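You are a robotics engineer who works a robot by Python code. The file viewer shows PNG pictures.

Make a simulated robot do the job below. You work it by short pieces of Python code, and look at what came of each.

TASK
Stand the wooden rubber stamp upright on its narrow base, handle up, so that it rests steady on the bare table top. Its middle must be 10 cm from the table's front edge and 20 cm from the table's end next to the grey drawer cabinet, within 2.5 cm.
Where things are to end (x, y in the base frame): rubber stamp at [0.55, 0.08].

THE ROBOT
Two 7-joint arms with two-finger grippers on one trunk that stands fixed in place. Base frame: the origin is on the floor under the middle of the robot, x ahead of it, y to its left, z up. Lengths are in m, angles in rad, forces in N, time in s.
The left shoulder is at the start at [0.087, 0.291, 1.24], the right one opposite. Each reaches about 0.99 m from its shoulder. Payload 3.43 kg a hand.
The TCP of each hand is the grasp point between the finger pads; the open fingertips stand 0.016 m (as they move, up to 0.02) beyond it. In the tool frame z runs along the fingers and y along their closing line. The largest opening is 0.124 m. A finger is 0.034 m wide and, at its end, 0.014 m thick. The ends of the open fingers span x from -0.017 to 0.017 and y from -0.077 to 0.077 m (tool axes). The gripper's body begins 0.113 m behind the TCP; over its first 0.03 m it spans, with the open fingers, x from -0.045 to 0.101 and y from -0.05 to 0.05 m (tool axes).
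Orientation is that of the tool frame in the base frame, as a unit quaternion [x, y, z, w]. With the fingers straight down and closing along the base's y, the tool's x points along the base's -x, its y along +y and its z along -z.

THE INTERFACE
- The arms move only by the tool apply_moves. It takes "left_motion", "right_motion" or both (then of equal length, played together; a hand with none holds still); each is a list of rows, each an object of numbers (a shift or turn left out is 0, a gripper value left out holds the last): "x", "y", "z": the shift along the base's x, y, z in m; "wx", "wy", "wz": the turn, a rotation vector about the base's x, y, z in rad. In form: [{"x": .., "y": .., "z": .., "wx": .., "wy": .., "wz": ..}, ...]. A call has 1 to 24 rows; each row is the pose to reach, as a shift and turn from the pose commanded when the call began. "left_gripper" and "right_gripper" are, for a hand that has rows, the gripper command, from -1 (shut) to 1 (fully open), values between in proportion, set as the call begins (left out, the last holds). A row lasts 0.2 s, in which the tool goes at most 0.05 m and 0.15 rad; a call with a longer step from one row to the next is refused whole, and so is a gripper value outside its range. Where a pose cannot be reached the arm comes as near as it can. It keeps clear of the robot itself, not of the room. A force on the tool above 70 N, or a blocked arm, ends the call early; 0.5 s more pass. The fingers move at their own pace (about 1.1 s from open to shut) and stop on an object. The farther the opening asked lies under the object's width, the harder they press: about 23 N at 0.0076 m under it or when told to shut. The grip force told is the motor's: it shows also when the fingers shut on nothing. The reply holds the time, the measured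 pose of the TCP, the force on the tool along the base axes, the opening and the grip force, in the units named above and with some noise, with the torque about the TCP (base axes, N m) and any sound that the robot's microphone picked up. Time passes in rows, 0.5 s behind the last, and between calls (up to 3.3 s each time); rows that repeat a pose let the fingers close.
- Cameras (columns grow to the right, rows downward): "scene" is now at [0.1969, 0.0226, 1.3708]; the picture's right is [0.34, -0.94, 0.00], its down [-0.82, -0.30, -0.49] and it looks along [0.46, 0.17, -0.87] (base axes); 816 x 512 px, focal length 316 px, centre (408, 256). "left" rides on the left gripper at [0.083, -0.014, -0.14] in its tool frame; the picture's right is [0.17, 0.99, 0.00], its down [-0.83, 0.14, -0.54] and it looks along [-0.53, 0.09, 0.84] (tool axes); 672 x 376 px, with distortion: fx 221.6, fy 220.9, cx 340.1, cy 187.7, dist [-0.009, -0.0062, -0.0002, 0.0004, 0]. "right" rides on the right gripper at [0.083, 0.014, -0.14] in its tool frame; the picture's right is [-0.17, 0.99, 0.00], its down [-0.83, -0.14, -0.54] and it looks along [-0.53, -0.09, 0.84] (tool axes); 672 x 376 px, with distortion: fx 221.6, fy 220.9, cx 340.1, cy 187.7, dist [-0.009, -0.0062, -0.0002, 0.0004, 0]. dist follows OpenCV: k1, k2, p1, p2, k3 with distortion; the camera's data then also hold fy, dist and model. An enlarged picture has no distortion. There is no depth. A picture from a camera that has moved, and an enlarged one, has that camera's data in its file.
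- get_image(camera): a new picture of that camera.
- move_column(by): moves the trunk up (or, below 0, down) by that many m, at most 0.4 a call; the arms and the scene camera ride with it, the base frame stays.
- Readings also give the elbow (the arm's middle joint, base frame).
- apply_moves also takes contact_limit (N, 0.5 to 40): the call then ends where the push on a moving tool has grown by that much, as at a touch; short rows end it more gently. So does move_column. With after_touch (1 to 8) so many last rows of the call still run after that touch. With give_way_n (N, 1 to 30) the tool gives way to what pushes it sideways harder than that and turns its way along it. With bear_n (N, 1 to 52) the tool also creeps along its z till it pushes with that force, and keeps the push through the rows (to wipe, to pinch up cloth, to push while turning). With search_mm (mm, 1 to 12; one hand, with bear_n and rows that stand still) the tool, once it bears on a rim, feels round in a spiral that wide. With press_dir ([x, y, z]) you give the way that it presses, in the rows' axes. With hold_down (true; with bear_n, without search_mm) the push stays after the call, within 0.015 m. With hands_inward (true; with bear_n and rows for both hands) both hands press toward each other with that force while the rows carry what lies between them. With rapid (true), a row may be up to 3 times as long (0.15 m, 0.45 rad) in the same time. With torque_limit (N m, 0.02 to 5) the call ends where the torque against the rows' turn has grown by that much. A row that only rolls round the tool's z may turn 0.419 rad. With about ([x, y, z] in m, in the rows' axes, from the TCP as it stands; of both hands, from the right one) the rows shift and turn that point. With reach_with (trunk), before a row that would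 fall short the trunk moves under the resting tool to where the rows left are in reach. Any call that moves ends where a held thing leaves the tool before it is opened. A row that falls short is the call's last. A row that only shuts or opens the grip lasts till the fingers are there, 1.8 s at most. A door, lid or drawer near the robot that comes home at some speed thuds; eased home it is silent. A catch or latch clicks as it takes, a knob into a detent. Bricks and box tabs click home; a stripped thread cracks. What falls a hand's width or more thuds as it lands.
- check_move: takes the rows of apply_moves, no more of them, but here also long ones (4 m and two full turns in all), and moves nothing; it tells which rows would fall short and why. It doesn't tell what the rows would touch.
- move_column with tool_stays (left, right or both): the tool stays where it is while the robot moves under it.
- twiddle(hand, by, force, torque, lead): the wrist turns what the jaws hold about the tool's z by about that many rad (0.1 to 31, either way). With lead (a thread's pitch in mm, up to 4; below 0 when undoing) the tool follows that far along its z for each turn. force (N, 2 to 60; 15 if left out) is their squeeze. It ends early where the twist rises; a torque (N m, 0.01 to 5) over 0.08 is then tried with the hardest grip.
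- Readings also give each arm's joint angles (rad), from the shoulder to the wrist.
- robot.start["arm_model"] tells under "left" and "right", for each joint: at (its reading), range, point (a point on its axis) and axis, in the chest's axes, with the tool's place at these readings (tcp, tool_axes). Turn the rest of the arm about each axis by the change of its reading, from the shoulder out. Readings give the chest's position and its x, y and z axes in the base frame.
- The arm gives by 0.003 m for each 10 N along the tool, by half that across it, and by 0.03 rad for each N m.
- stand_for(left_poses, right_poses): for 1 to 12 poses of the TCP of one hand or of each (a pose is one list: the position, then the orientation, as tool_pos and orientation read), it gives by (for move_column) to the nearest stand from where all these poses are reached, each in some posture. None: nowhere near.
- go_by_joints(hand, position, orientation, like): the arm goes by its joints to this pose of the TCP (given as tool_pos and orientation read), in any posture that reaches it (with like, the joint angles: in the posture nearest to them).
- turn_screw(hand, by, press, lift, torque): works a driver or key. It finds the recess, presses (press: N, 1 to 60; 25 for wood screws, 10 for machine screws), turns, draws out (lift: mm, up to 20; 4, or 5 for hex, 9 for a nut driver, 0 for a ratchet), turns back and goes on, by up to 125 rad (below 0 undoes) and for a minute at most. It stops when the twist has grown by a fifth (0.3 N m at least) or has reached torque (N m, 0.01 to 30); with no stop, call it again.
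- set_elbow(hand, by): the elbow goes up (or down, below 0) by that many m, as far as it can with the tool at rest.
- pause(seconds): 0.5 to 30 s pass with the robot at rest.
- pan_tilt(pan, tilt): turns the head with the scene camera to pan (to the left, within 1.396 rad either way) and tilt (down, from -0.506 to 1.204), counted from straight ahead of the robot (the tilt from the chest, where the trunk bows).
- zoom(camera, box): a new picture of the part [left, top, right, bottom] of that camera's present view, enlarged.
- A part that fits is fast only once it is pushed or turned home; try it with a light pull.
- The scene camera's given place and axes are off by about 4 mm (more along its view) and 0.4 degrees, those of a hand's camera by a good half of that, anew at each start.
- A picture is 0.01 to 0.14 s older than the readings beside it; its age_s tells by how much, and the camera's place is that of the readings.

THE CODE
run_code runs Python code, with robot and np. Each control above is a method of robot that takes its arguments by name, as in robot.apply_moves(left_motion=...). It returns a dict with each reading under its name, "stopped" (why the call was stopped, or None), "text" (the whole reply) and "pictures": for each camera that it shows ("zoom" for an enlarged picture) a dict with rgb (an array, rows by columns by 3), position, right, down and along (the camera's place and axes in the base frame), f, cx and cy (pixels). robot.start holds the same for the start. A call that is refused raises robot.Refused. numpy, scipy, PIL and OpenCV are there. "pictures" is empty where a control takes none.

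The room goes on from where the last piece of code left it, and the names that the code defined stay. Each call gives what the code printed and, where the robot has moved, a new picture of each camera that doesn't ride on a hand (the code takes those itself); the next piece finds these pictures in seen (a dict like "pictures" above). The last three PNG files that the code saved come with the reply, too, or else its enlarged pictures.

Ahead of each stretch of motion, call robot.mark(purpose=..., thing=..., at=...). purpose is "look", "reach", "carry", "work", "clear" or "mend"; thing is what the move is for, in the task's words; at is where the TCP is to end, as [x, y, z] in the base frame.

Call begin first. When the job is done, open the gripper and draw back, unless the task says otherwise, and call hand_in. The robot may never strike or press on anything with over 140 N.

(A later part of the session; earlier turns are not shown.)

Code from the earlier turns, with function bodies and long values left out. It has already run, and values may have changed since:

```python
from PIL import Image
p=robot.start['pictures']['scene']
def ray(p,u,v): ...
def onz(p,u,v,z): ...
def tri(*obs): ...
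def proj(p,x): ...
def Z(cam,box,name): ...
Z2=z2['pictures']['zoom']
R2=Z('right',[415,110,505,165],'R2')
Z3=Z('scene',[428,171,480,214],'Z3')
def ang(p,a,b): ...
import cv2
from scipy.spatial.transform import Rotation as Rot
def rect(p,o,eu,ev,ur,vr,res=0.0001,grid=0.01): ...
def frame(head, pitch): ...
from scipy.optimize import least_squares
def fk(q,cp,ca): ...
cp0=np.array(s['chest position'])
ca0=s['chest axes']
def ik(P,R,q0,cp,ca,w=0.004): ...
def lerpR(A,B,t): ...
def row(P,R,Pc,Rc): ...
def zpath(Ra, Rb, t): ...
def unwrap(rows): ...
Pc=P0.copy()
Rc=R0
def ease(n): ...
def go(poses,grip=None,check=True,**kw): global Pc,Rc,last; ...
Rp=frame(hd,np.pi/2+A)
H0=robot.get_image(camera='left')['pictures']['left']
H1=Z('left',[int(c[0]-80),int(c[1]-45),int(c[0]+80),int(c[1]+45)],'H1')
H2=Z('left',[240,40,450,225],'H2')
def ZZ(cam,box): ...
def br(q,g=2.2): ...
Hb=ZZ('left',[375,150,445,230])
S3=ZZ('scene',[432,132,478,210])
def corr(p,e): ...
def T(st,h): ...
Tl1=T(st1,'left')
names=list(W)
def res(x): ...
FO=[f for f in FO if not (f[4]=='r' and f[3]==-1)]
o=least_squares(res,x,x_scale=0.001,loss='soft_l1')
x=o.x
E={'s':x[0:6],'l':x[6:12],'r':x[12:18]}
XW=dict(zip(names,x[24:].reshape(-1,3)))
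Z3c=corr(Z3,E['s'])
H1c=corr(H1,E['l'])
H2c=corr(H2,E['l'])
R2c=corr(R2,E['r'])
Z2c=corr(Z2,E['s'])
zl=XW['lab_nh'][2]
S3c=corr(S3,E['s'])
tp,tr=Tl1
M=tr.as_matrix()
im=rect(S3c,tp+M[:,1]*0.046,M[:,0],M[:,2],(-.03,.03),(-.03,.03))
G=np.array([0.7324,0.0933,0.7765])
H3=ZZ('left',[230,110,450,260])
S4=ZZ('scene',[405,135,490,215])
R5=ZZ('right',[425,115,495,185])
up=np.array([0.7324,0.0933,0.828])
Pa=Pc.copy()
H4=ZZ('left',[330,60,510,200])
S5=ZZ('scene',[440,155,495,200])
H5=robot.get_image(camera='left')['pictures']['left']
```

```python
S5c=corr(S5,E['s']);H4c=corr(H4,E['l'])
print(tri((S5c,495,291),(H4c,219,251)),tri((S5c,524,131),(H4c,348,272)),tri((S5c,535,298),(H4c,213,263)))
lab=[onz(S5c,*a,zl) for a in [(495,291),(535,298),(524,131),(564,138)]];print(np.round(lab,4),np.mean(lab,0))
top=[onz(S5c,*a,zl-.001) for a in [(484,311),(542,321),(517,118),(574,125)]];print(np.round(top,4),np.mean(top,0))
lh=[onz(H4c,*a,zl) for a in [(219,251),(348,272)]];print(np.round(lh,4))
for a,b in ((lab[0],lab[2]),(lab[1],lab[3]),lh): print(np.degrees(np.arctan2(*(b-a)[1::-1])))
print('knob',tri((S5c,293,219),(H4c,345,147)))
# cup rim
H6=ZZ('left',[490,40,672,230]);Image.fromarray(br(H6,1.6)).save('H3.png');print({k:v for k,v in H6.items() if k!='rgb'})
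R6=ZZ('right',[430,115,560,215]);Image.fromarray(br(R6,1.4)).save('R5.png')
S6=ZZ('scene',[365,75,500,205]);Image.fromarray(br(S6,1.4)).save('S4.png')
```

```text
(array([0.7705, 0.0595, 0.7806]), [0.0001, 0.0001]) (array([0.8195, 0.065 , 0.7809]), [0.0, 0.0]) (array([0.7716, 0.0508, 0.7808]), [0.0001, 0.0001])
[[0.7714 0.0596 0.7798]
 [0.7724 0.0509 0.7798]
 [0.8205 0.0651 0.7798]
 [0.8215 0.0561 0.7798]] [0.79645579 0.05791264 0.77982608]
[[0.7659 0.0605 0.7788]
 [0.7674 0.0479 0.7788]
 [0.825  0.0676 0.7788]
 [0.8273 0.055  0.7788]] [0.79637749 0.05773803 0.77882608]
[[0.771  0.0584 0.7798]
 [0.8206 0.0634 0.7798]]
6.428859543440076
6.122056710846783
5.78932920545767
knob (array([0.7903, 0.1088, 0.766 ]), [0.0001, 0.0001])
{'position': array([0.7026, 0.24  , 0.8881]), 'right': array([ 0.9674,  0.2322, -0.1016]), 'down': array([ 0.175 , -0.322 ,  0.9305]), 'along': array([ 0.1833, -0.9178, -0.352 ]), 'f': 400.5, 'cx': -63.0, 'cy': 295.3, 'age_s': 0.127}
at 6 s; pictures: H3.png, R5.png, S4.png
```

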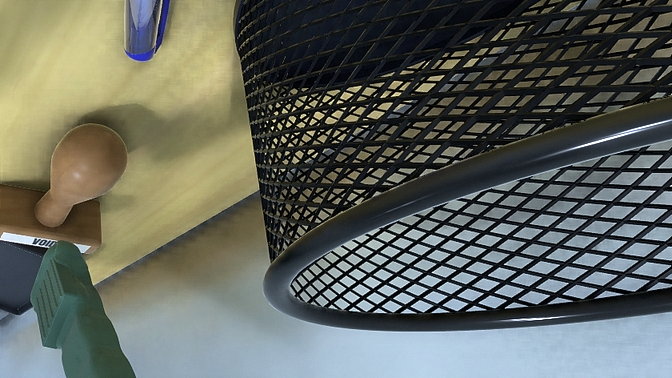

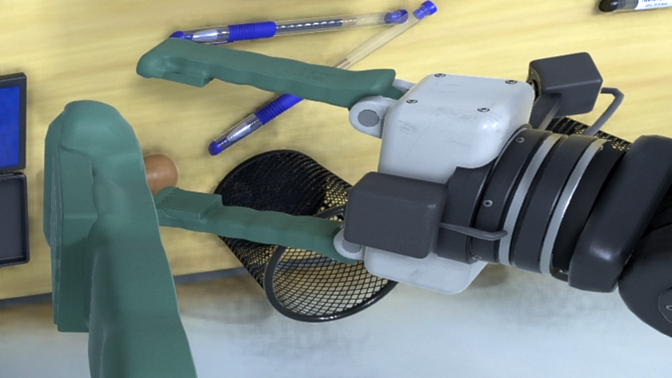

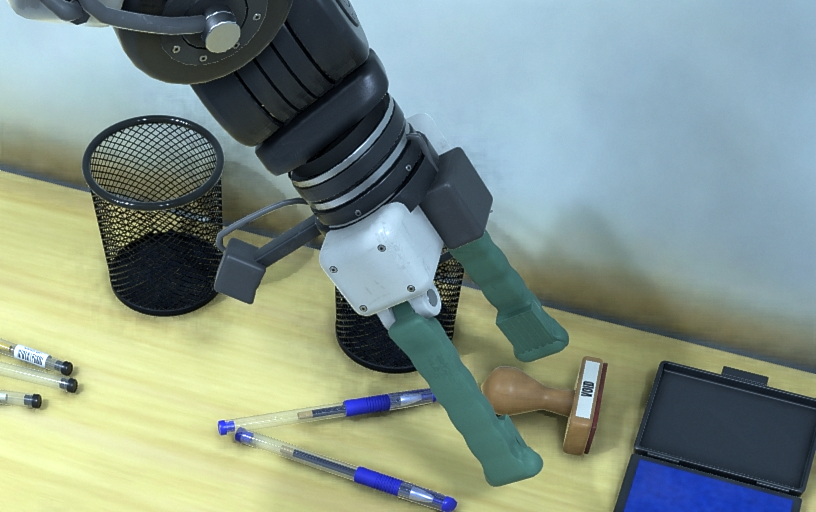

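```python
st2=dict(last);tp,tr=T(st2,'left');M=tr.as_matrix();S6c=corr(S6,E['s']);H6c=corr(H6,E['l']);R6c=corr(R6,E['r'])
ims=[rect(S6c,tp+M[:,1]*y,M[:,0],M[:,2],(-.08,.13),(-.26,.03),res=0.0004,grid=0.02) for y in (-0.047,-0.025)]
Image.fromarray(np.clip(np.hstack(ims)*1.6,0,255).astype('u1')).save('pads.png')
rim=[(H6c,a) for a in [(278,288),(300,257),(350,227),(450,185),(550,150),(650,120),(310,313),(400,321),(500,319),(650,310)]]+[(R6c,a) for a in [(267,275),(278,305),(315,321),(360,310),(390,287),(282,240)]]
def f(c): return [np.linalg.norm(onz(q,*a,c[2])[:2]-c[:2])-c[3] for q,a in rim]
oc=least_squares(f,[.83,.2,.85,.045]);cup=oc.x;print(cup.round(4),oc.fun.round(4))
print('screw',tr.inv().apply(tri((S6c,411,289),(R6c,414,102))[0]-tp),tr.inv().apply(tri((S6c,364,308),(R6c,440,76))[0]-tp))
print('cam housing',tr.inv().apply(tri((S6c,240,271),(R6c,566,83))[0]-tp),tri((S6c,240,271),(R6c,566,83)))
hd=np.radians(96.1);u=np.array([np.cos(hd),np.sin(hd),0]);Bc=np.array([0.796,0.0575,0]);O=Bc-0.0098*u
th=np.linspace(0,2*np.pi,180);RIM=np.c_[cup[0]+cup[3]*np.cos(th),cup[1]+cup[3]*np.sin(th),np.full(180,cup[2])]
def dbox(P,R,lo,hi):
    X=R.inv().apply(RIM-P);return np.linalg.norm(np.maximum(0,np.maximum(np.array(lo)-X,X-np.array(hi))),axis=1).min()-0.0025
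for aa in (15,18,20,22,25,30):
    R=frame(hd,np.radians(90+aa));P=O+0.023*u+[0,0,.777]
    print(aa,'body',round(dbox(P,R,[-.045,-.05,-.17],[.037,.05,-.108]),4),'cam',round(dbox(P,R,[.06,-.035,-.17],[.105,.008,-.122]),4),'hull',round(dbox(P,R,[-.045,-.05,-.17],[.101,.05,-.113]),4))
    for yaw in (-75,-60,-45,-30):
        rows=[row(P+[0,0,.05],R,Pc,Rc),row(P,R,Pc,Rc),row(P+[-.01,0,.06],R,Pc,Rc)]
        Rq=frame(np.radians(yaw),np.radians(aa))
        for t in np.linspace(0,1,11)[1:]:
            rows.append(row((P+[-.01,0,.06])*(1-t)+np.array([.55,.085,.83])*t,zpath(R,Rq,t)[0],Pc,Rc))
        rows.append(row([.542,.09,.770],Rq,Pc,Rc));rows.append(row(np.array([.542,.09,.82])-Rq.as_matrix()[:,2]*0.08,Rq,Pc,Rc))
        if aa in (20,25): print('   ',yaw,robot.check_move(left_motion=unwrap(rows))['text'])
```

```text
[0.8323 0.1988 0.8444 0.0444] [-0.0008 -0.0007 -0.0007 -0.0006  0.      0.0005 -0.0009 -0.0025 -0.0015  0.0045  0.0012 -0.0016 -0.0002  0.0001 -0.0012  0.0042]
screw [-0.01469007 -0.05121161 -0.12193672] [ 0.01490154 -0.05111658 -0.12159391]
cam housing [ 0.08721382 -0.01972629 -0.15283512] (array([0.6972, 0.2522, 0.8966]), [0.0007, 0.0007])
15 body 0.0288 cam 0.0208 hull 0.0131
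18 body 0.0236 cam 0.0137 hull 0.0064
20 body 0.0201 cam 0.009 hull 0.0017
    -75 left hand would fall short: row 2 (row 2: the arm is stretched; short by 0.019 m and 0.0 rad; another posture of the arm reaches the last pose; with reach_with the robot looks for a place from which the rows are in reach)
    -60 left hand would fall short: row 2 (row 2: the arm is stretched; short by 0.019 m and 0.0 rad; another posture of the arm reaches the last pose; with reach_with the robot looks for a place from which the rows are in reach)
    -45 left hand would fall short: row 2 (row 2: the arm is stretched; short by 0.019 m and 0.0 rad; another posture of the arm reaches the last pose; with reach_with the robot looks for a place from which the rows are in reach)
    -30 left hand would fall short: row 2 (row 2: the arm is stretched; short by 0.019 m and 0.0 rad; another posture of the arm reaches the last pose; with reach_with the robot looks for a place from which the rows are in reach)
22 body 0.0168 cam 0.0045 hull -0.0025
25 body 0.0123 cam 0.0001 hull -0.0025
    -75 left hand would fall short: row 2 (row 2: joint 3 at its end (1 is at the shoulder); short by 0.021 m and 0.0 rad; another posture of the arm reaches the last pose; with reach_with the robot looks for a place from which the rows are in reach)
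    -60 left hand would fall short: row 2 (row 2: joint 3 at its end (1 is at the shoulder); short by 0.021 m and 0.0 rad; another posture of the arm reaches the last pose; with reach_with the robot looks for a place from which the rows are in reach)
    -45 left hand would fall short: row 2 (row 2: joint 3 at its end (1 is at the shoulder); short by 0.021 m and 0.0 rad; another posture of the arm reaches the last pose; with reach_with the robot looks for a place from which the rows are in reach)
    -30 left hand would fall short: row 2 (row 2: joint 3 at its end (1 is at the shoulder); short by 0.021 m and 0.0 rad; another posture of the arm reaches the last pose; with reach_with the robot looks for a place from which the rows are in reach)
30 body 0.0051 cam -0.0025 hull -0.0025
at 6 s; pictures: scene, pads.png
```

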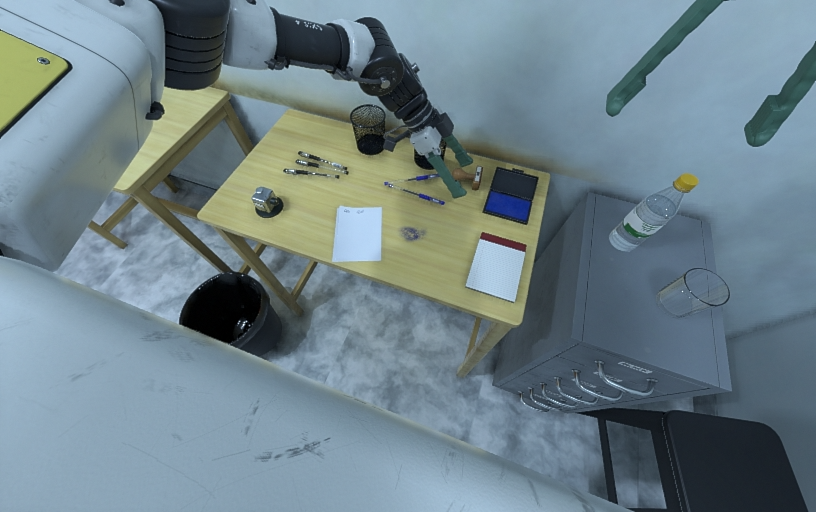

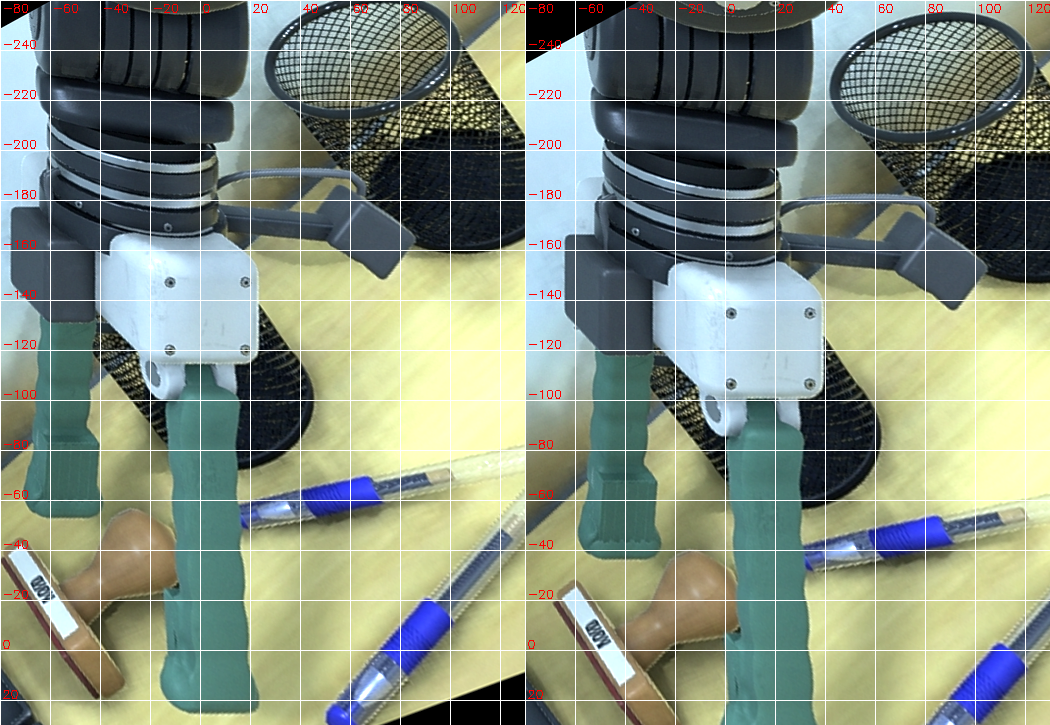

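```python
A=np.radians(22);Rp=frame(hd,np.pi/2+A);G=O+0.0235*u+[0,0,.777];print(G)
print('cam',dbox(G,Rp,[.06,-.035,-.175],[.104,.03,-.135]),'body',dbox(G,Rp,[-.045,-.052,-.17],[.028,.052,-.11]))
Rq=frame(np.radians(-50),np.radians(23.5))
print(robot.stand_for(left_poses=[list(G)+list(Rp.as_quat()),[.545,.087,.772]+list(Rq.as_quat())])['text'])
for dz in (0,-.05,-.08,-.12,-.2):
    cp=cp0+[0,0,dz];q=np.array(last['left_joint angles'])
    for i in range(3): q,e=ik(G,Rp,q,cp,ca0)
    q2=q.copy()
    for t in np.linspace(0,1,11)[1:]: q2,e2=ik(G*(1-t)+np.array([.545,.087,.772])*t,zpath(Rp,Rq,t)[0],q2,cp,ca0)
    print(dz,q.round(2),round(e,4),q2.round(2),round(e2,4),np.round(fk(q2,cp,ca0)[2][3:6],3).tolist())
```

```text
[0.79454418 0.07112243 0.777     ]
cam 0.01630789846120642 body 0.024117930186028463
by: -0.2
0 [ 1.91 -0.14 -2.57  0.25 -0.38  0.98  1.35] 0.0081 [ 1.22  0.83 -1.59  1.89  0.24 -0.26 -2.29] 0.0 [[0.266, 0.552, 1.017], [0.363, 0.328, 0.888], [0.401, 0.259, 0.87]]
-0.05 [ 2.03 -0.11 -2.54  0.39 -0.42  0.98  1.35] 0.0005 [ 1.27  0.88 -1.54  2.02  0.16 -0.34 -2.24] 0.0001 [[0.267, 0.567, 0.987], [0.368, 0.331, 0.884], [0.401, 0.259, 0.87]]
-0.08 [ 2.1  -0.1  -2.46  0.44 -0.56  0.96  1.25] 0.0004 [ 1.29  0.91 -1.51  2.09  0.1  -0.39 -2.2 ] 0.0001 [[0.268, 0.575, 0.969], [0.371, 0.333, 0.883], [0.401, 0.259, 0.87]]
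-0.12 [ 2.17 -0.08 -2.39  0.49 -0.67  0.95  1.18] 0.0003 [ 1.34  0.94 -1.46  2.17  0.01 -0.45 -2.13] 0.0001 [[0.271, 0.583, 0.945], [0.376, 0.335, 0.881], [0.401, 0.259, 0.87]]
-0.2 [ 2.31 -0.06 -2.36  0.55 -0.77  1.    1.16] 0.0002 [ 1.49  0.98 -1.37  2.31 -0.21 -0.54 -1.89] 0.0001 [[0.285, 0.594, 0.903], [0.387, 0.337, 0.885], [0.401, 0.259, 0.87]]
at 6 s; pictures: scene
```

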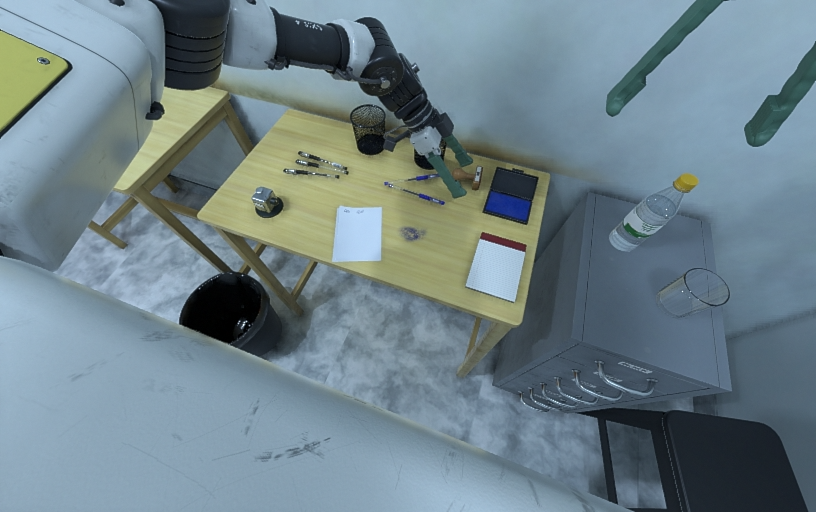

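```python
robot.mark(purpose='reach',thing='rubber stamp',at=G.tolist())
last=robot.move_column(by=-0.2,tool_stays='left');print(last['text'])
Pc=np.array(last['left_tool_pos']);Rc=Rot.from_quat(last['left_orientation'])
def chk(yaw,pitch=23.5):
    rows=[row(G+[0,0,.045],Rp,Pc,Rc),row(G,Rp,Pc,Rc),row(G+[-.01,0,.06],Rp,Pc,Rc)]
    Rq=frame(np.radians(yaw),np.radians(pitch))
    for t in np.linspace(0,1,11)[1:]:
        rows.append(row((G+[-.01,0,.06])*(1-t)+np.array([.55,.085,.83])*t,zpath(Rp,Rq,t)[0],Pc,Rc))
    rows.append(row([.542,.09,.770],Rq,Pc,Rc));rows.append(row(np.array([.542,.09,.82])-Rq.as_matrix()[:,2]*0.08,Rq,Pc,Rc))
    print(yaw,robot.check_move(left_motion=unwrap(rows))['text'])
for yaw in (-90,-75,-60,-45): chk(yaw)
```

```text
time_s: 10.1
left_tool_pos: [0.7315, 0.0927, 0.8288]
left_orientation: [0.636, 0.704, -0.214, 0.235]
left_force: [0.3, 0.2, 0.1]
left_wrist_torque: [0.03, -0.04, -0.01]
left_gripper_width: 0.0869
left_finger_force: 0.0
left_joint angles: [2.604, 0.487, -2.033, 1.426, -0.642, 0.59, 1.325]
left_elbow: [0.469, 0.4463, 1.1416]
right_tool_pos: [0.5749, -0.1463, 0.9556]
right_orientation: [0.001, 1.0, 0.003, -0.004]
right_force: [0.5, 0.5, 0.6]
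right_wrist_torque: [0.01, -0.01, 0.0]
right_gripper_width: 0.1243
right_finger_force: 0.1
right_joint angles: [2.957, 0.346, -1.833, 1.723, -1.459, 0.632, 2.899]
right_elbow: [0.4251, -0.3931, 1.2717]
trunk travel left (down, up): [-0.196, 0.395]
chest position: [0.1123, -0.0011, 1.0563]
chest axes: [[0.7581, 0.0001, -0.6521], [0.0, 1.0, 0.0001], [0.6521, -0.0001, 0.7581]]
head pan, tilt: [0.346, 1.056]
-90 every row is in reach
-75 every row is in reach
-60 every row is in reach
-45 left hand would fall short: row 15 (row 15: joint 4 at its end (1 is at the shoulder); short by 0.085 m and 0.0 rad; the last pose is in reach with the trunk moved by 0.1 m; with reach_with the robot looks for a place from which the rows are in reach)
at 10 s; pictures: scene
```

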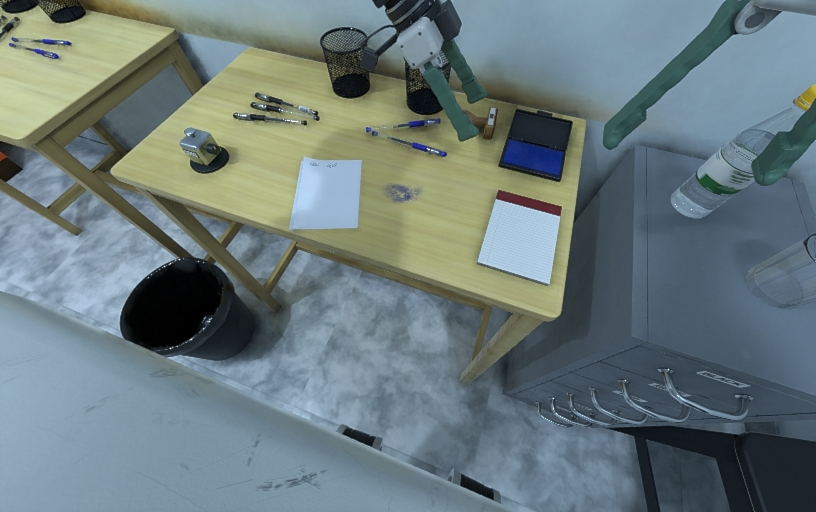

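```python
pre=G+[0,0.002,0.038]
robot.mark(purpose='reach',thing='rubber stamp',at=pre.tolist())
Pa=Pc.copy();Ra=Rc
go([(Pa+(pre-Pa)*np.array([t,t,t**3]),lerpR(Ra,Rp,t)) for t in ease(5)])
def around(cam,X,w,h):
    q=robot.get_image(camera=cam)['pictures'][cam];c=proj(q,X);Hh,Ww=q['rgb'].shape[:2]
    return ZZ(cam,[int(max(0,c[0]-w)),int(max(0,c[1]-h)),int(min(Ww,c[0]+w)),int(min(Hh,c[1]+h))])
def show(q,name,pts=(),g=1.3,e=None):
    im=np.ascontiguousarray(br(q,g));qq=corr(q,e) if e is not None else q
    for X in pts: cv2.circle(im,tuple(int(round(v)) for v in proj(qq,X)),3,(255,0,0),1)
    Image.fromarray(im).save(name+'.png')
H7=around('left',G+[0,0,.005],110,62);show(H7,'H3',lab,1.6,E['l'])
S7=around('scene',G+[0,.04,.03],70,44);show(S7,'S4',lab,1.2,E['s'])
```

```text
stopped None {'left_tool_pos': [0.7939, 0.074, 0.815], 'left_orientation': [0.656, 0.73, -0.128, 0.143], 'left_force': [0.2, -0.5, -0.1], 'left_wrist_torque': [-0.01, 0.03, 0.02], 'left_gripper_width': 0.0869, 'left_finger_force': 0.1, 'left_joint angles': [2.615, 0.103, -2.222, 0.944, -0.801, 0.805, 1.241], 'left_elbow': [0.4981, 0.3078, 1.1528], "left joints allow a turn about the tool's z of": [4.538, -2.269], 'chest position': [0.1123, -0.0011, 1.0563]}
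err [-0.0006  0.0009 -0.    ] [-0.0022 -0.001   0.0004]
at 12 s; pictures: scene, H3.png, S4.png
```

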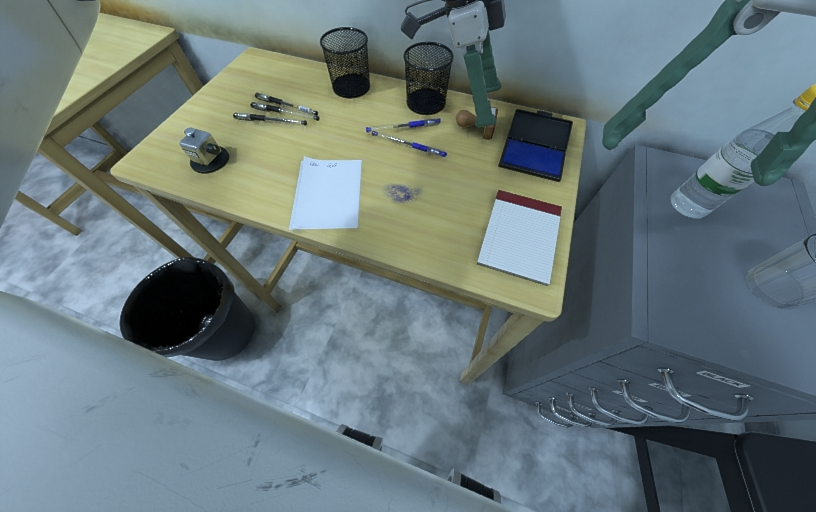

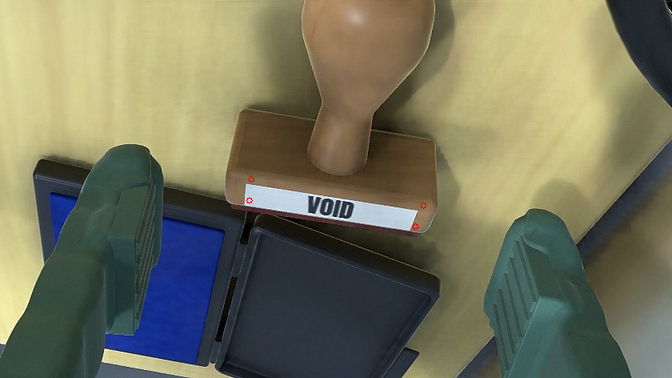

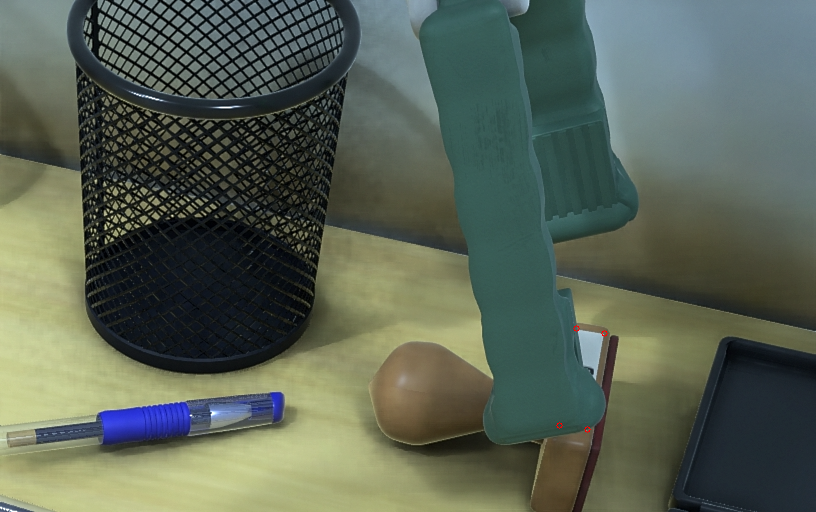

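```python
H7c=corr(H7,E['l'])
lh=np.array([onz(H7c,*a,0.7802) for a in [(246,184),(418,210),(244,204),(410,231)]]);print(lh.round(4),lh.mean(0))
Bc=lh.mean(0)*[1,1,0];O=Bc-0.0098*u;G=O+0.0235*u+[0,0,.7775];print(G)
robot.mark(purpose='reach',thing='rubber stamp',at=G.tolist())
Pa=Pc.copy()
go([(Pa+(G-Pa)*t,Rp) for t in (0.35,0.7,1.0)],contact_limit=6)
H8=around('left',G+[0,0,.0],110,62);show(H8,'H3',lh,1.6,E['l'])
S8=around('scene',G+[0,.06,.04],85,54);show(S8,'S4',lh,1.2,E['s'])
```

```text
[[0.7705 0.0575 0.7802]
 [0.8198 0.0632 0.7802]
 [0.7712 0.0492 0.7802]
 [0.8209 0.0539 0.7802]] [0.79559813 0.05594121 0.7802    ]
[0.79414231 0.06956364 0.7775    ]
stopped None {'left_tool_pos': [0.795, 0.0696, 0.7763], 'left_orientation': [0.656, 0.73, -0.128, 0.143], 'left_force': [0.5, -0.9, 0.2], 'left_wrist_torque': [-0.02, 0.0, 0.04], 'left_gripper_width': 0.0869, 'left_finger_force': 0.0, 'left_joint angles': [2.552, 0.103, -2.211, 0.944, -0.78, 0.747, 1.234], 'left_elbow': [0.5025, 0.3045, 1.1291], "left joints allow a turn about the tool's z of": [4.538, -2.443], 'chest position': [0.1125, -0.001, 1.0562]}
err [ 0.0009  0.     -0.0012] [-0.0022 -0.001   0.0004]
at 14 s; pictures: scene, H3.png, S4.png
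```

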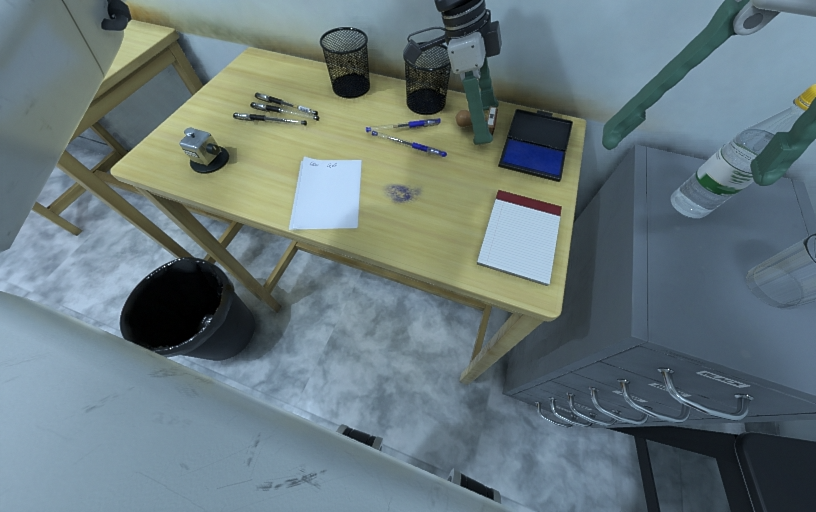

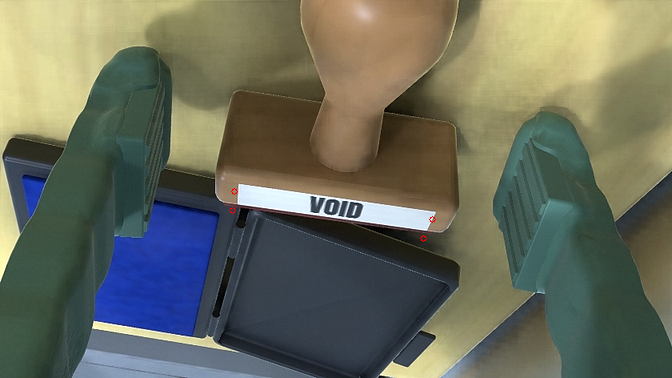

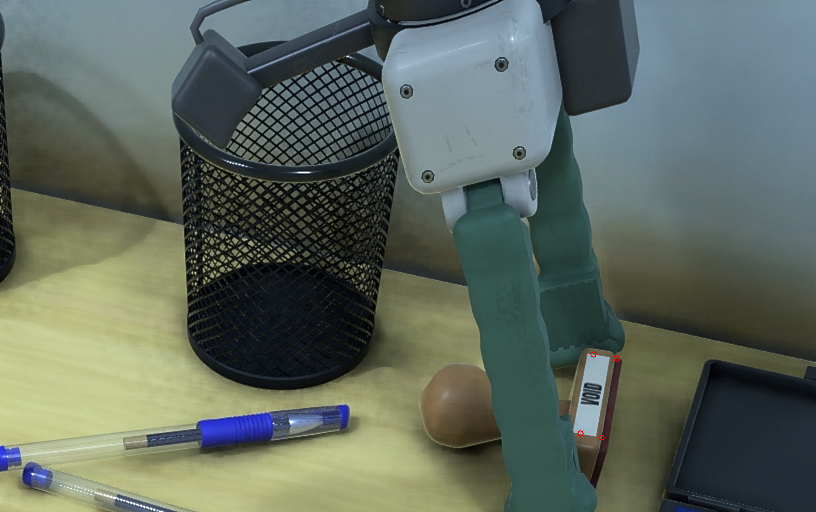

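```python
H8c=corr(H8,E['l']);S8c=corr(S8,E['s'])
print(tri((H8c,238,184),(S8c,574,432)),tri((H8c,435,211),(S8c,587,353)))
G2=G+0.0015*u
robot.mark(purpose='reach',thing='rubber stamp',at=G2.tolist())
go([(G2,Rp)]*3,grip=-1)
st3=dict(last)
H9=around('left',G+[0,0.01,.0],130,85);show(H9,'H3',(),1.6,E['l'])
S9=around('scene',G+[0,.01,.0],45,30);show(S9,'S4',(),1.2,E['s'])
R9=around('right',G+[0,.01,.0],50,30);show(R9,'R5',(),1.4,E['r'])
```

```text
(array([0.7711, 0.0598, 0.7796]), [0.0002, 0.0002]) (array([0.8196, 0.0657, 0.7799]), [0.0003, 0.0003])
stopped None {'left_tool_pos': [0.7946, 0.0719, 0.7779], 'left_orientation': [0.656, 0.73, -0.128, 0.144], 'left_force': [0.6, -0.1, 0.3], 'left_mean force': [-0.05, 0.17, 0.53], 'left_wrist_torque': [-0.03, 0.05, 0.01], 'left_gripper_width': 0.0618, 'left_finger_force': 22.5, 'left_joint angles': [2.552, 0.106, -2.21, 0.944, -0.782, 0.749, 1.23], 'left_elbow': [0.5055, 0.3062, 1.1279], "left joints allow a turn about the tool's z of": [4.538, -2.443], 'chest position': [0.1124, -0.001, 1.0562]}
err [0.0006 0.0008 0.0004] [-0.0035 -0.0024  0.0006]
at 15 s; pictures: scene, H3.png, S4.png, R5.png
```

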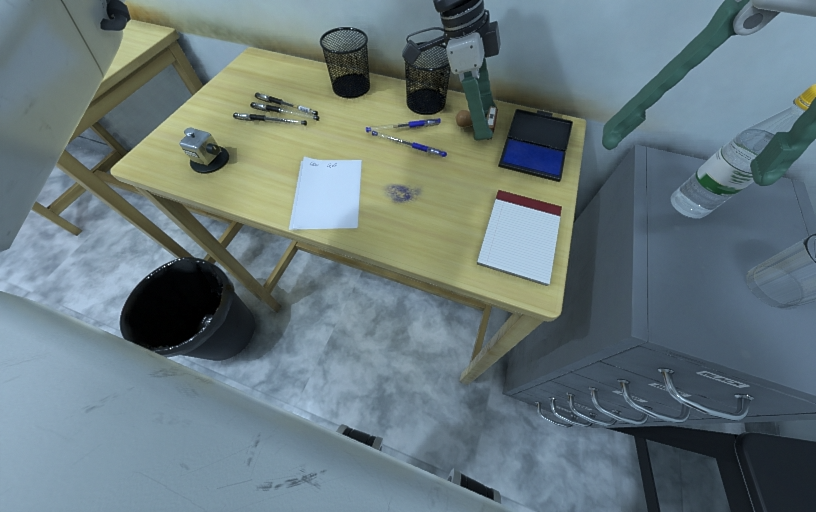

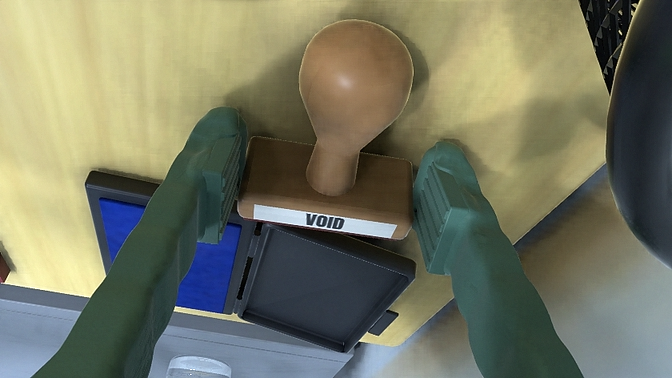

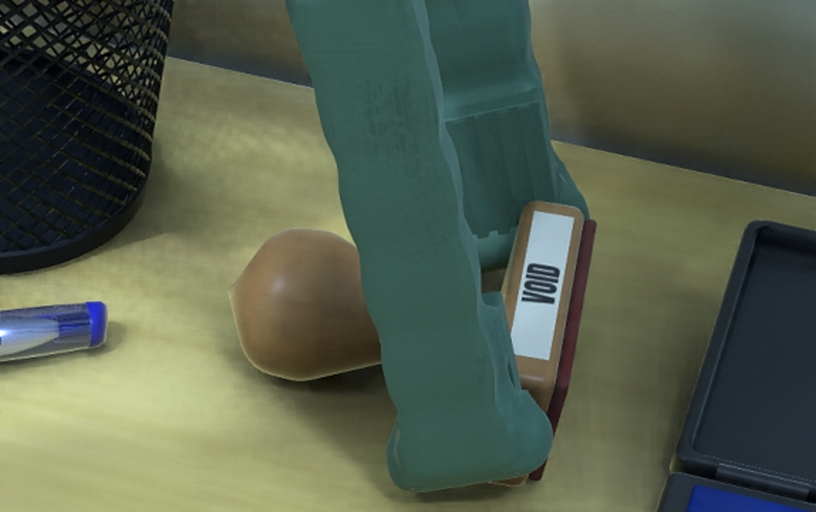

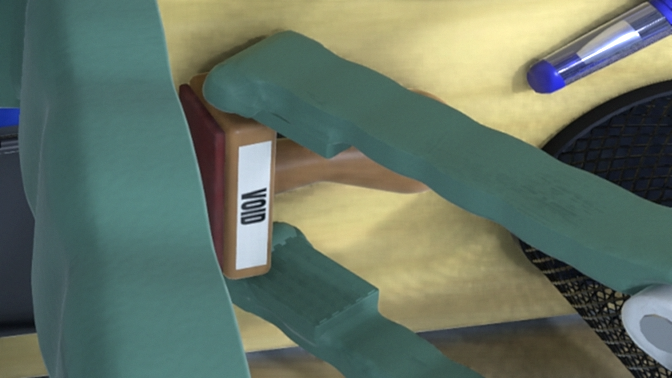

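```python
H9c=corr(H9,E['l']);S9c=corr(S9,E['s']);R9c=corr(R9,E['r']);tp,tr=T(st3,'left')
pts=dict(nh=tri((H9c,254,204),(S9c,512,354),(R9c,272,140)),fh=tri((H9c,397,225),(S9c,535,210),(R9c,267,263)),nb=tri((H9c,253,218),(S9c,550,360),(R9c,239,147)),fb=tri((H9c,391,238),(S9c,574,217),(R9c,235,270)),knob=tri((H9c,356,74),(S9c,308,305)))
print(pts)
lc=np.mean([pts[k][0] for k in ('nh','fh','nb','fb')],0)
ax=pts['knob'][0]-(lc-[0,0,.0145]);print(ax/np.linalg.norm(ax))
tl=np.radians(1.3);axw=u*np.cos(tl)+np.array([0,0,np.sin(tl)]);upw=-u*np.sin(tl)+np.array([0,0,np.cos(tl)])
base_t=tr.inv().apply(lc-0.0145*upw-0.0098*axw-tp);ax_t=tr.inv().apply(axw);print(base_t,ax_t)
Rq=frame(np.radians(-60),np.radians(23.4));print('axis at place',Rq.apply(ax_t))
PL=np.array([.55,.08,.75])-Rq.apply(base_t);print(PL)
above=PL+[0,0,.025]
dr=np.r_[0,0.02,0.08,np.full(18,0.1475),0.1,0.05,0.01];dr=dr/dr.sum();tt=np.cumsum(dr)
def bez(c,t):
    c=[np.array(v,float) for v in c]
    while len(c)>1: c=[a*(1-t)+b*t for a,b in zip(c,c[1:])]
    return c[0]
ctrl=[Pc,Pc+[0,0,.11],(Pc+above)/2+[-.03,0,.07],above+[0,0,.07],above]
poses=[(bez(ctrl,(i+1)/24),zpath(Rc,Rq,tt[i])[0]) for i in range(24)]
cp1=np.array(last['chest position']);ca1=last['chest axes'];q=np.array(last['left_joint angles']);pv=(Pc,Rc)
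for P,R in poses:
    q,e=ik(P,R,q,cp1,ca1);J=fk(q,cp1,ca1)[2]
    print(P.round(3),round((R*pv[1].inv()).magnitude(),3),'cam',(P+R.apply([.1,0,-.15])).round(2),round(dbox(P,R,[-.045,-.052,-.175],[.104,.052,-.113]),3),'wrist',J[4].round(2),'elb',J[3].round(2));pv=(P,R)
print(robot.check_move(left_motion=unwrap([row(P,R,Pc,Rc) for P,R in poses]))['text'])
print('date stamp top',tri((corr(p,E['s']),259,190),(corr(seen['scene'],E['s']),190,132)))
```

```text
{'nh': (array([0.7695, 0.0595, 0.78  ]), [0.0004, 0.0006, 0.0009]), 'fh': (array([0.8185, 0.0653, 0.7803]), [0.0005, 0.0005, 0.0011]), 'nb': (array([0.7706, 0.051 , 0.7798]), [0.0002, 0.0004, 0.0006]), 'fb': (array([0.8199, 0.0563, 0.7799]), [0.0004, 0.0004, 0.0008]), 'knob': (array([0.7902, 0.1083, 0.7646]), [0.001, 0.001])}
[-0.08766302  0.99599061 -0.01782977]
[-0.01677082 -0.00148976  0.02047515] [ 0.91697362  0.00066391 -0.39894729]
axis at place [-0.00155575  0.00136682  0.99999786]
[0.5426445  0.08976059 0.77352317]
[0.792 0.071 0.794] 0.0 cam [0.78 0.22 0.9 ] 0.013 wrist [0.74 0.16 1.09] elb [0.5  0.31 1.12]
[0.788 0.071 0.809] 0.02 cam [0.77 0.22 0.91] 0.027 wrist [0.73 0.16 1.1 ] elb [0.5  0.31 1.13]
[0.781 0.072 0.821] 0.081 cam [0.77 0.22 0.92] 0.037 wrist [0.73 0.17 1.11] elb [0.5  0.33 1.13]
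[0.772 0.072 0.831] 0.148 cam [0.77 0.23 0.93] 0.044 wrist [0.71 0.18 1.12] elb [0.5  0.36 1.13]
[0.761 0.073 0.839] 0.148 cam [0.77 0.23 0.93] 0.051 wrist [0.7  0.2  1.12] elb [0.49 0.39 1.13]
[0.748 0.074 0.845] 0.148 cam [0.77 0.23 0.94] 0.057 wrist [0.68 0.21 1.13] elb [0.49 0.41 1.12]
[0.735 0.075 0.85 ] 0.148 cam [0.77 0.23 0.94] 0.063 wrist [0.66 0.23 1.12] elb [0.48 0.43 1.11]
[0.72  0.076 0.854] 0.148 cam [0.76 0.22 0.95] 0.069 wrist [0.64 0.24 1.12] elb [0.47 0.46 1.1 ]
[0.705 0.077 0.857] 0.148 cam [0.75 0.22 0.95] 0.076 wrist [0.62 0.25 1.12] elb [0.46 0.48 1.09]
[0.689 0.078 0.858] 0.148 cam [0.74 0.22 0.96] 0.084 wrist [0.61 0.26 1.11] elb [0.45 0.49 1.08]
[0.673 0.079 0.859] 0.148 cam [0.73 0.21 0.97] 0.091 wrist [0.59 0.27 1.1 ] elb [0.44 0.51 1.07]
[0.657 0.08  0.859] 0.148 cam [0.71 0.21 0.97] 0.1 wrist [0.57 0.28 1.1 ] elb [0.43 0.52 1.06]
[0.642 0.082 0.859] 0.148 cam [0.69 0.21 0.98] 0.11 wrist [0.55 0.29 1.09] elb [0.42 0.54 1.04]
[0.627 0.083 0.857] 0.148 cam [0.67 0.2  0.98] 0.122 wrist [0.53 0.3  1.08] elb [0.41 0.55 1.03]
[0.612 0.084 0.855] 0.148 cam [0.65 0.2  0.99] 0.136 wrist [0.51 0.31 1.06] elb [0.4  0.56 1.02]
[0.599 0.085 0.852] 0.148 cam [0.63 0.19 0.99] 0.151 wrist [0.5  0.32 1.05] elb [0.39 0.57 1.  ]
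[0.587 0.086 0.849] 0.148 cam [0.61 0.19 1.  ] 0.167 wrist [0.48 0.33 1.04] elb [0.38 0.58 0.99]
[0.576 0.087 0.845] 0.148 cam [0.59 0.19 1.  ] 0.185 wrist [0.47 0.34 1.02] elb [0.36 0.59 0.97]
[0.566 0.088 0.84 ] 0.148 cam [0.57 0.18 0.99] 0.202 wrist [0.45 0.34 1.  ] elb [0.35 0.6  0.96]
[0.558 0.088 0.834] 0.148 cam [0.54 0.18 0.99] 0.219 wrist [0.44 0.35 0.98] elb [0.33 0.6  0.95]
[0.551 0.089 0.827] 0.148 cam [0.52 0.18 0.98] 0.233 wrist [0.43 0.35 0.96] elb [0.32 0.61 0.93]
[0.547 0.089 0.819] 0.101 cam [0.5  0.18 0.97] 0.241 wrist [0.42 0.36 0.95] elb [0.31 0.61 0.92]
[0.544 0.09  0.809] 0.05 cam [0.5  0.17 0.96] 0.245 wrist [0.42 0.36 0.93] elb [0.3  0.61 0.91]
[0.543 0.09  0.799] 0.01 cam [0.49 0.17 0.95] 0.244 wrist [0.42 0.36 0.92] elb [0.3  0.61 0.9 ]
every row is in reach
date stamp top (array([0.5448, 0.5262, 0.806 ]), [0.0001, 0.0001])
at 15 s; pictures: scene
```

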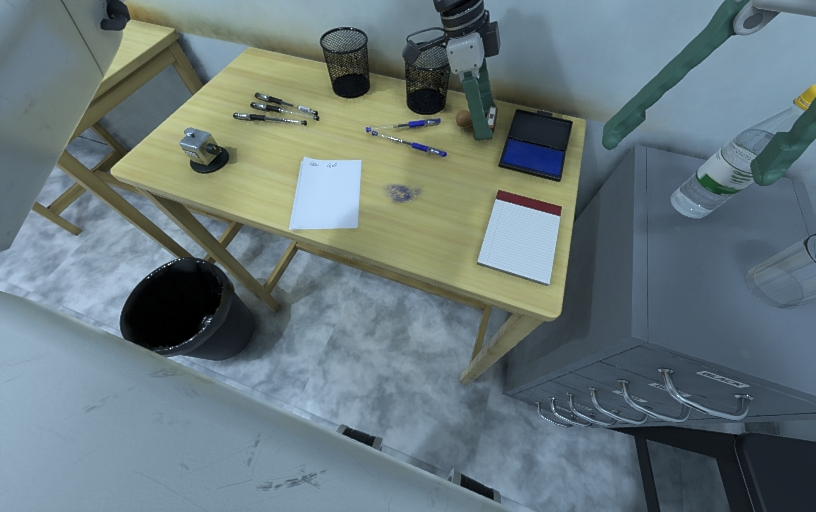

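```python
robot.mark(purpose='carry',thing='rubber stamp',at=PL.tolist())
go(poses)
st4=dict(last);tp4,tr4=T(st4,'left')
mv=lambda X: tp4+tr4.apply(tr.inv().apply(X-tp))
pp4=[mv(v[0]) for v in pts.values()]
H10=around('left',mv(G+[0,0.01,.0]),130,85);show(H10,'H3',pp4,1.4,E['l'])
S10=around('scene',Pc+[0,0,.0],60,40);show(S10,'S4',pp4,1.2,E['s'])
R10=around('right',Pc+[0,0,.0],80,50);show(R10,'R5',pp4,1.4,E['r'])
```

```text
stopped None {'left_tool_pos': [0.5428, 0.0891, 0.7969], 'left_orientation': [0.723, -0.415, 0.478, 0.277], 'left_force': [0.4, -0.1, -0.8], 'left_wrist_torque': [0.03, -0.01, -0.01], 'left_gripper_width': 0.0618, 'left_finger_force': 22.6, 'left_joint angles': [2.271, 1.026, -2.103, 2.372, 0.08, -0.342, -1.848], 'left_elbow': [0.3509, 0.6087, 1.0265], "left joints allow a turn about the tool's z of": [1.047, -4.712], 'chest position': [0.1118, -0.0011, 1.0567]}
err [ 0.0002 -0.0007 -0.0016] [-0.0089 -0.0008  0.0025]
at 21 s; pictures: scene, H3.png, S4.png, R5.png
```

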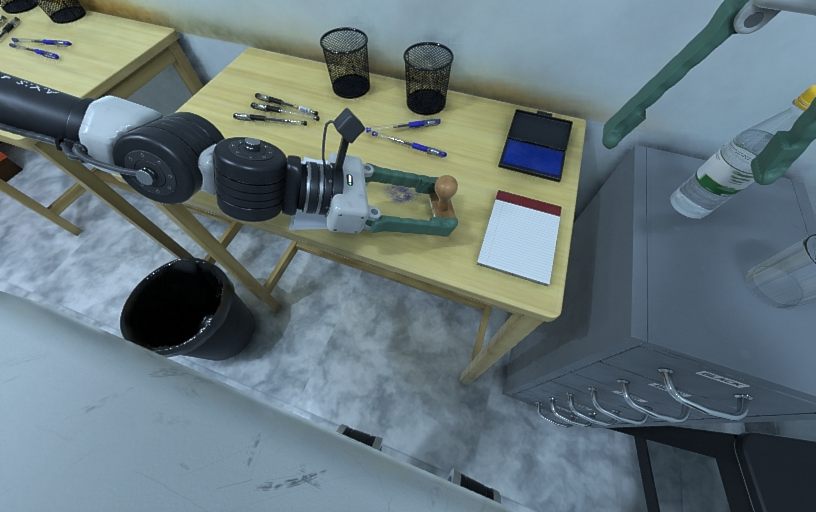

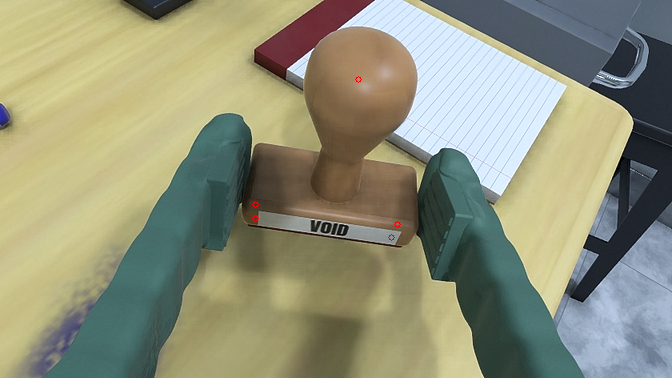

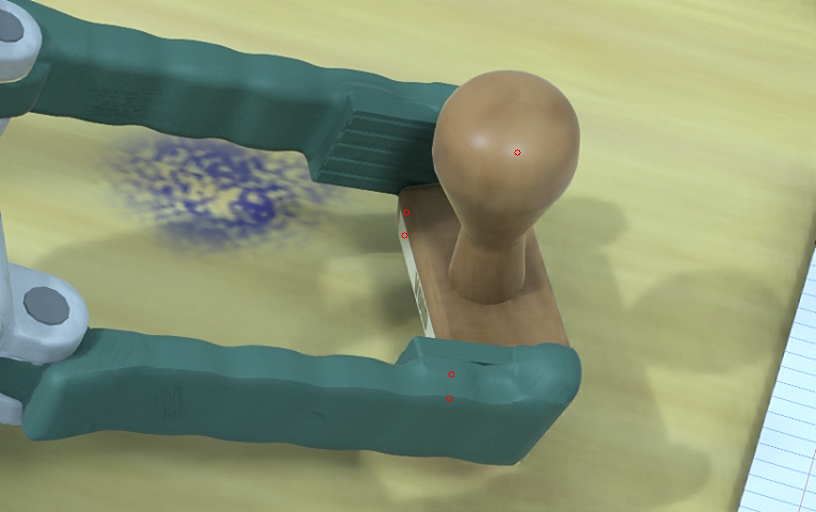

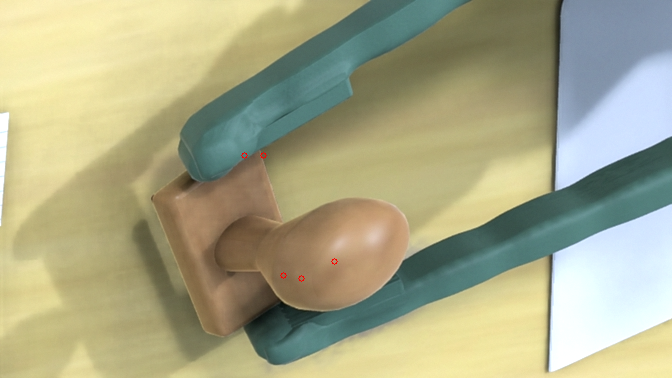

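```python
H10c=corr(H10,E['l']);S10c=corr(S10,E['s']);R10c=corr(R10,E['r'])
k=tri((S10c,506,143),(R10c,345,253),(H10c,361,82));n=tri((S10c,487,274),(R10c,243,243),(H10c,336,182));print(k,n,k[0]-n[0])
print(H9['cx'],H9['cy'],H9['f'],H10['cx'],H10['cy'],H10['f'])
sc=corr(seen['scene'],E['s']);print([onz(sc,*a,.75).round(3) for a in [(300,236),(520,305),(563,290),(583,140),(478,262),(498,191)]])
```

```text
(array([0.5486, 0.0796, 0.8353]), [0.0012, 0.0009, 0.0005]) (array([0.5487, 0.0793, 0.7899]), [0.0016, 0.0009, 0.0011]) [-0.0001  0.0003  0.0454]
327.5 214.8 487.4 331.8 221.4 487.4
[array([0.45 , 0.281, 0.75 ]), array([ 0.453, -0.065,  0.75 ]), array([ 0.497, -0.119,  0.75 ]), array([ 0.829, -0.119,  0.75 ]), array([0.5  , 0.006, 0.75 ]), array([0.647, 0.007, 0.75 ])]
at 21 s; pictures: none, as the robot has not moved
```

```python
robot.mark(purpose='carry',thing='rubber stamp',at=PL.tolist())
go([(np.r_[PL[0]+0.001,PL[1],z],Rq) for z in (0.788,0.779,0.7765,0.775,0.7735,0.772,0.7705)],contact_limit=3)
print(last['text'])
H11=around('left',Pc,130,85);show(H11,'H3',(),1.4)
S11=around('scene',Pc,60,40);show(S11,'S4',(),1.2)
R11=around('right',Pc,80,50);show(R11,'R5',(),1.4)
```

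```text
stopped stopped in row 7 (left hand): the force on the tool changed by as much as was asked; the commanded pose now lies on the row's line, as far along as the tool got {'left_tool_pos': [0.5451, 0.0907, 0.7736], 'left_orientation': [0.724, -0.414, 0.478, 0.276], 'left_force': [0.3, -0.9, 0.5], 'left_wrist_torque': [-0.02, -0.02, 0.01], 'left_gripper_width': 0.0618, 'left_finger_force': 22.6, 'left_joint angles': [2.197, 1.014, -2.103, 2.335, 0.129, -0.33, -1.915], 'left_elbow': [0.3528, 0.6047, 1.008], "left joints allow a turn about the tool's z of": [1.047, -4.887], 'chest position': [0.1123, -0.001, 1.0565]}
err [0. 0. 0.] [0. 0. 0.]
time_s: 23.1
left_tool_pos: [0.5451, 0.0907, 0.7736]
left_orientation: [0.724, -0.414, 0.478, 0.276]
left_force: [0.3, -0.9, 0.5]
left_wrist_torque: [-0.02, -0.02, 0.01]
left_gripper_width: 0.0618
left_finger_force: 22.6
left_joint angles: [2.197, 1.014, -2.103, 2.335, 0.129, -0.33, -1.915]
left_elbow: [0.3528, 0.6047, 1.008]
right_tool_pos: [0.5748, -0.1467, 0.9537]
right_orientation: [0.001, 1.0, 0.003, -0.005]
right_force: [0.8, 0.0, 0.0]
right_wrist_torque: [-0.01, 0.02, -0.01]
right_gripper_width: 0.1243
right_finger_force: 0.0
right_joint angles: [2.955, 0.346, -1.833, 1.723, -1.461, 0.63, 2.899]
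right_elbow: [0.4251, -0.3931, 1.2717]
left joints allow a turn about the tool's z of: [1.047, -4.887]
trunk travel left (down, up): [-0.197, 0.394]
chest position: [0.1123, -0.001, 1.0565]
chest axes: [[0.7582, 0.0, -0.652], [0.0, 1.0, 0.0], [0.652, 0.0, 0.7582]]
head pan, tilt: [0.346, 1.056]
stopped in row 7 (left hand): the force on the tool changed by as much as was asked; the commanded pose now lies on the row's line, as far along as the tool got
at 23 s; pictures: scene, H3.png, S4.png, R5.png
```

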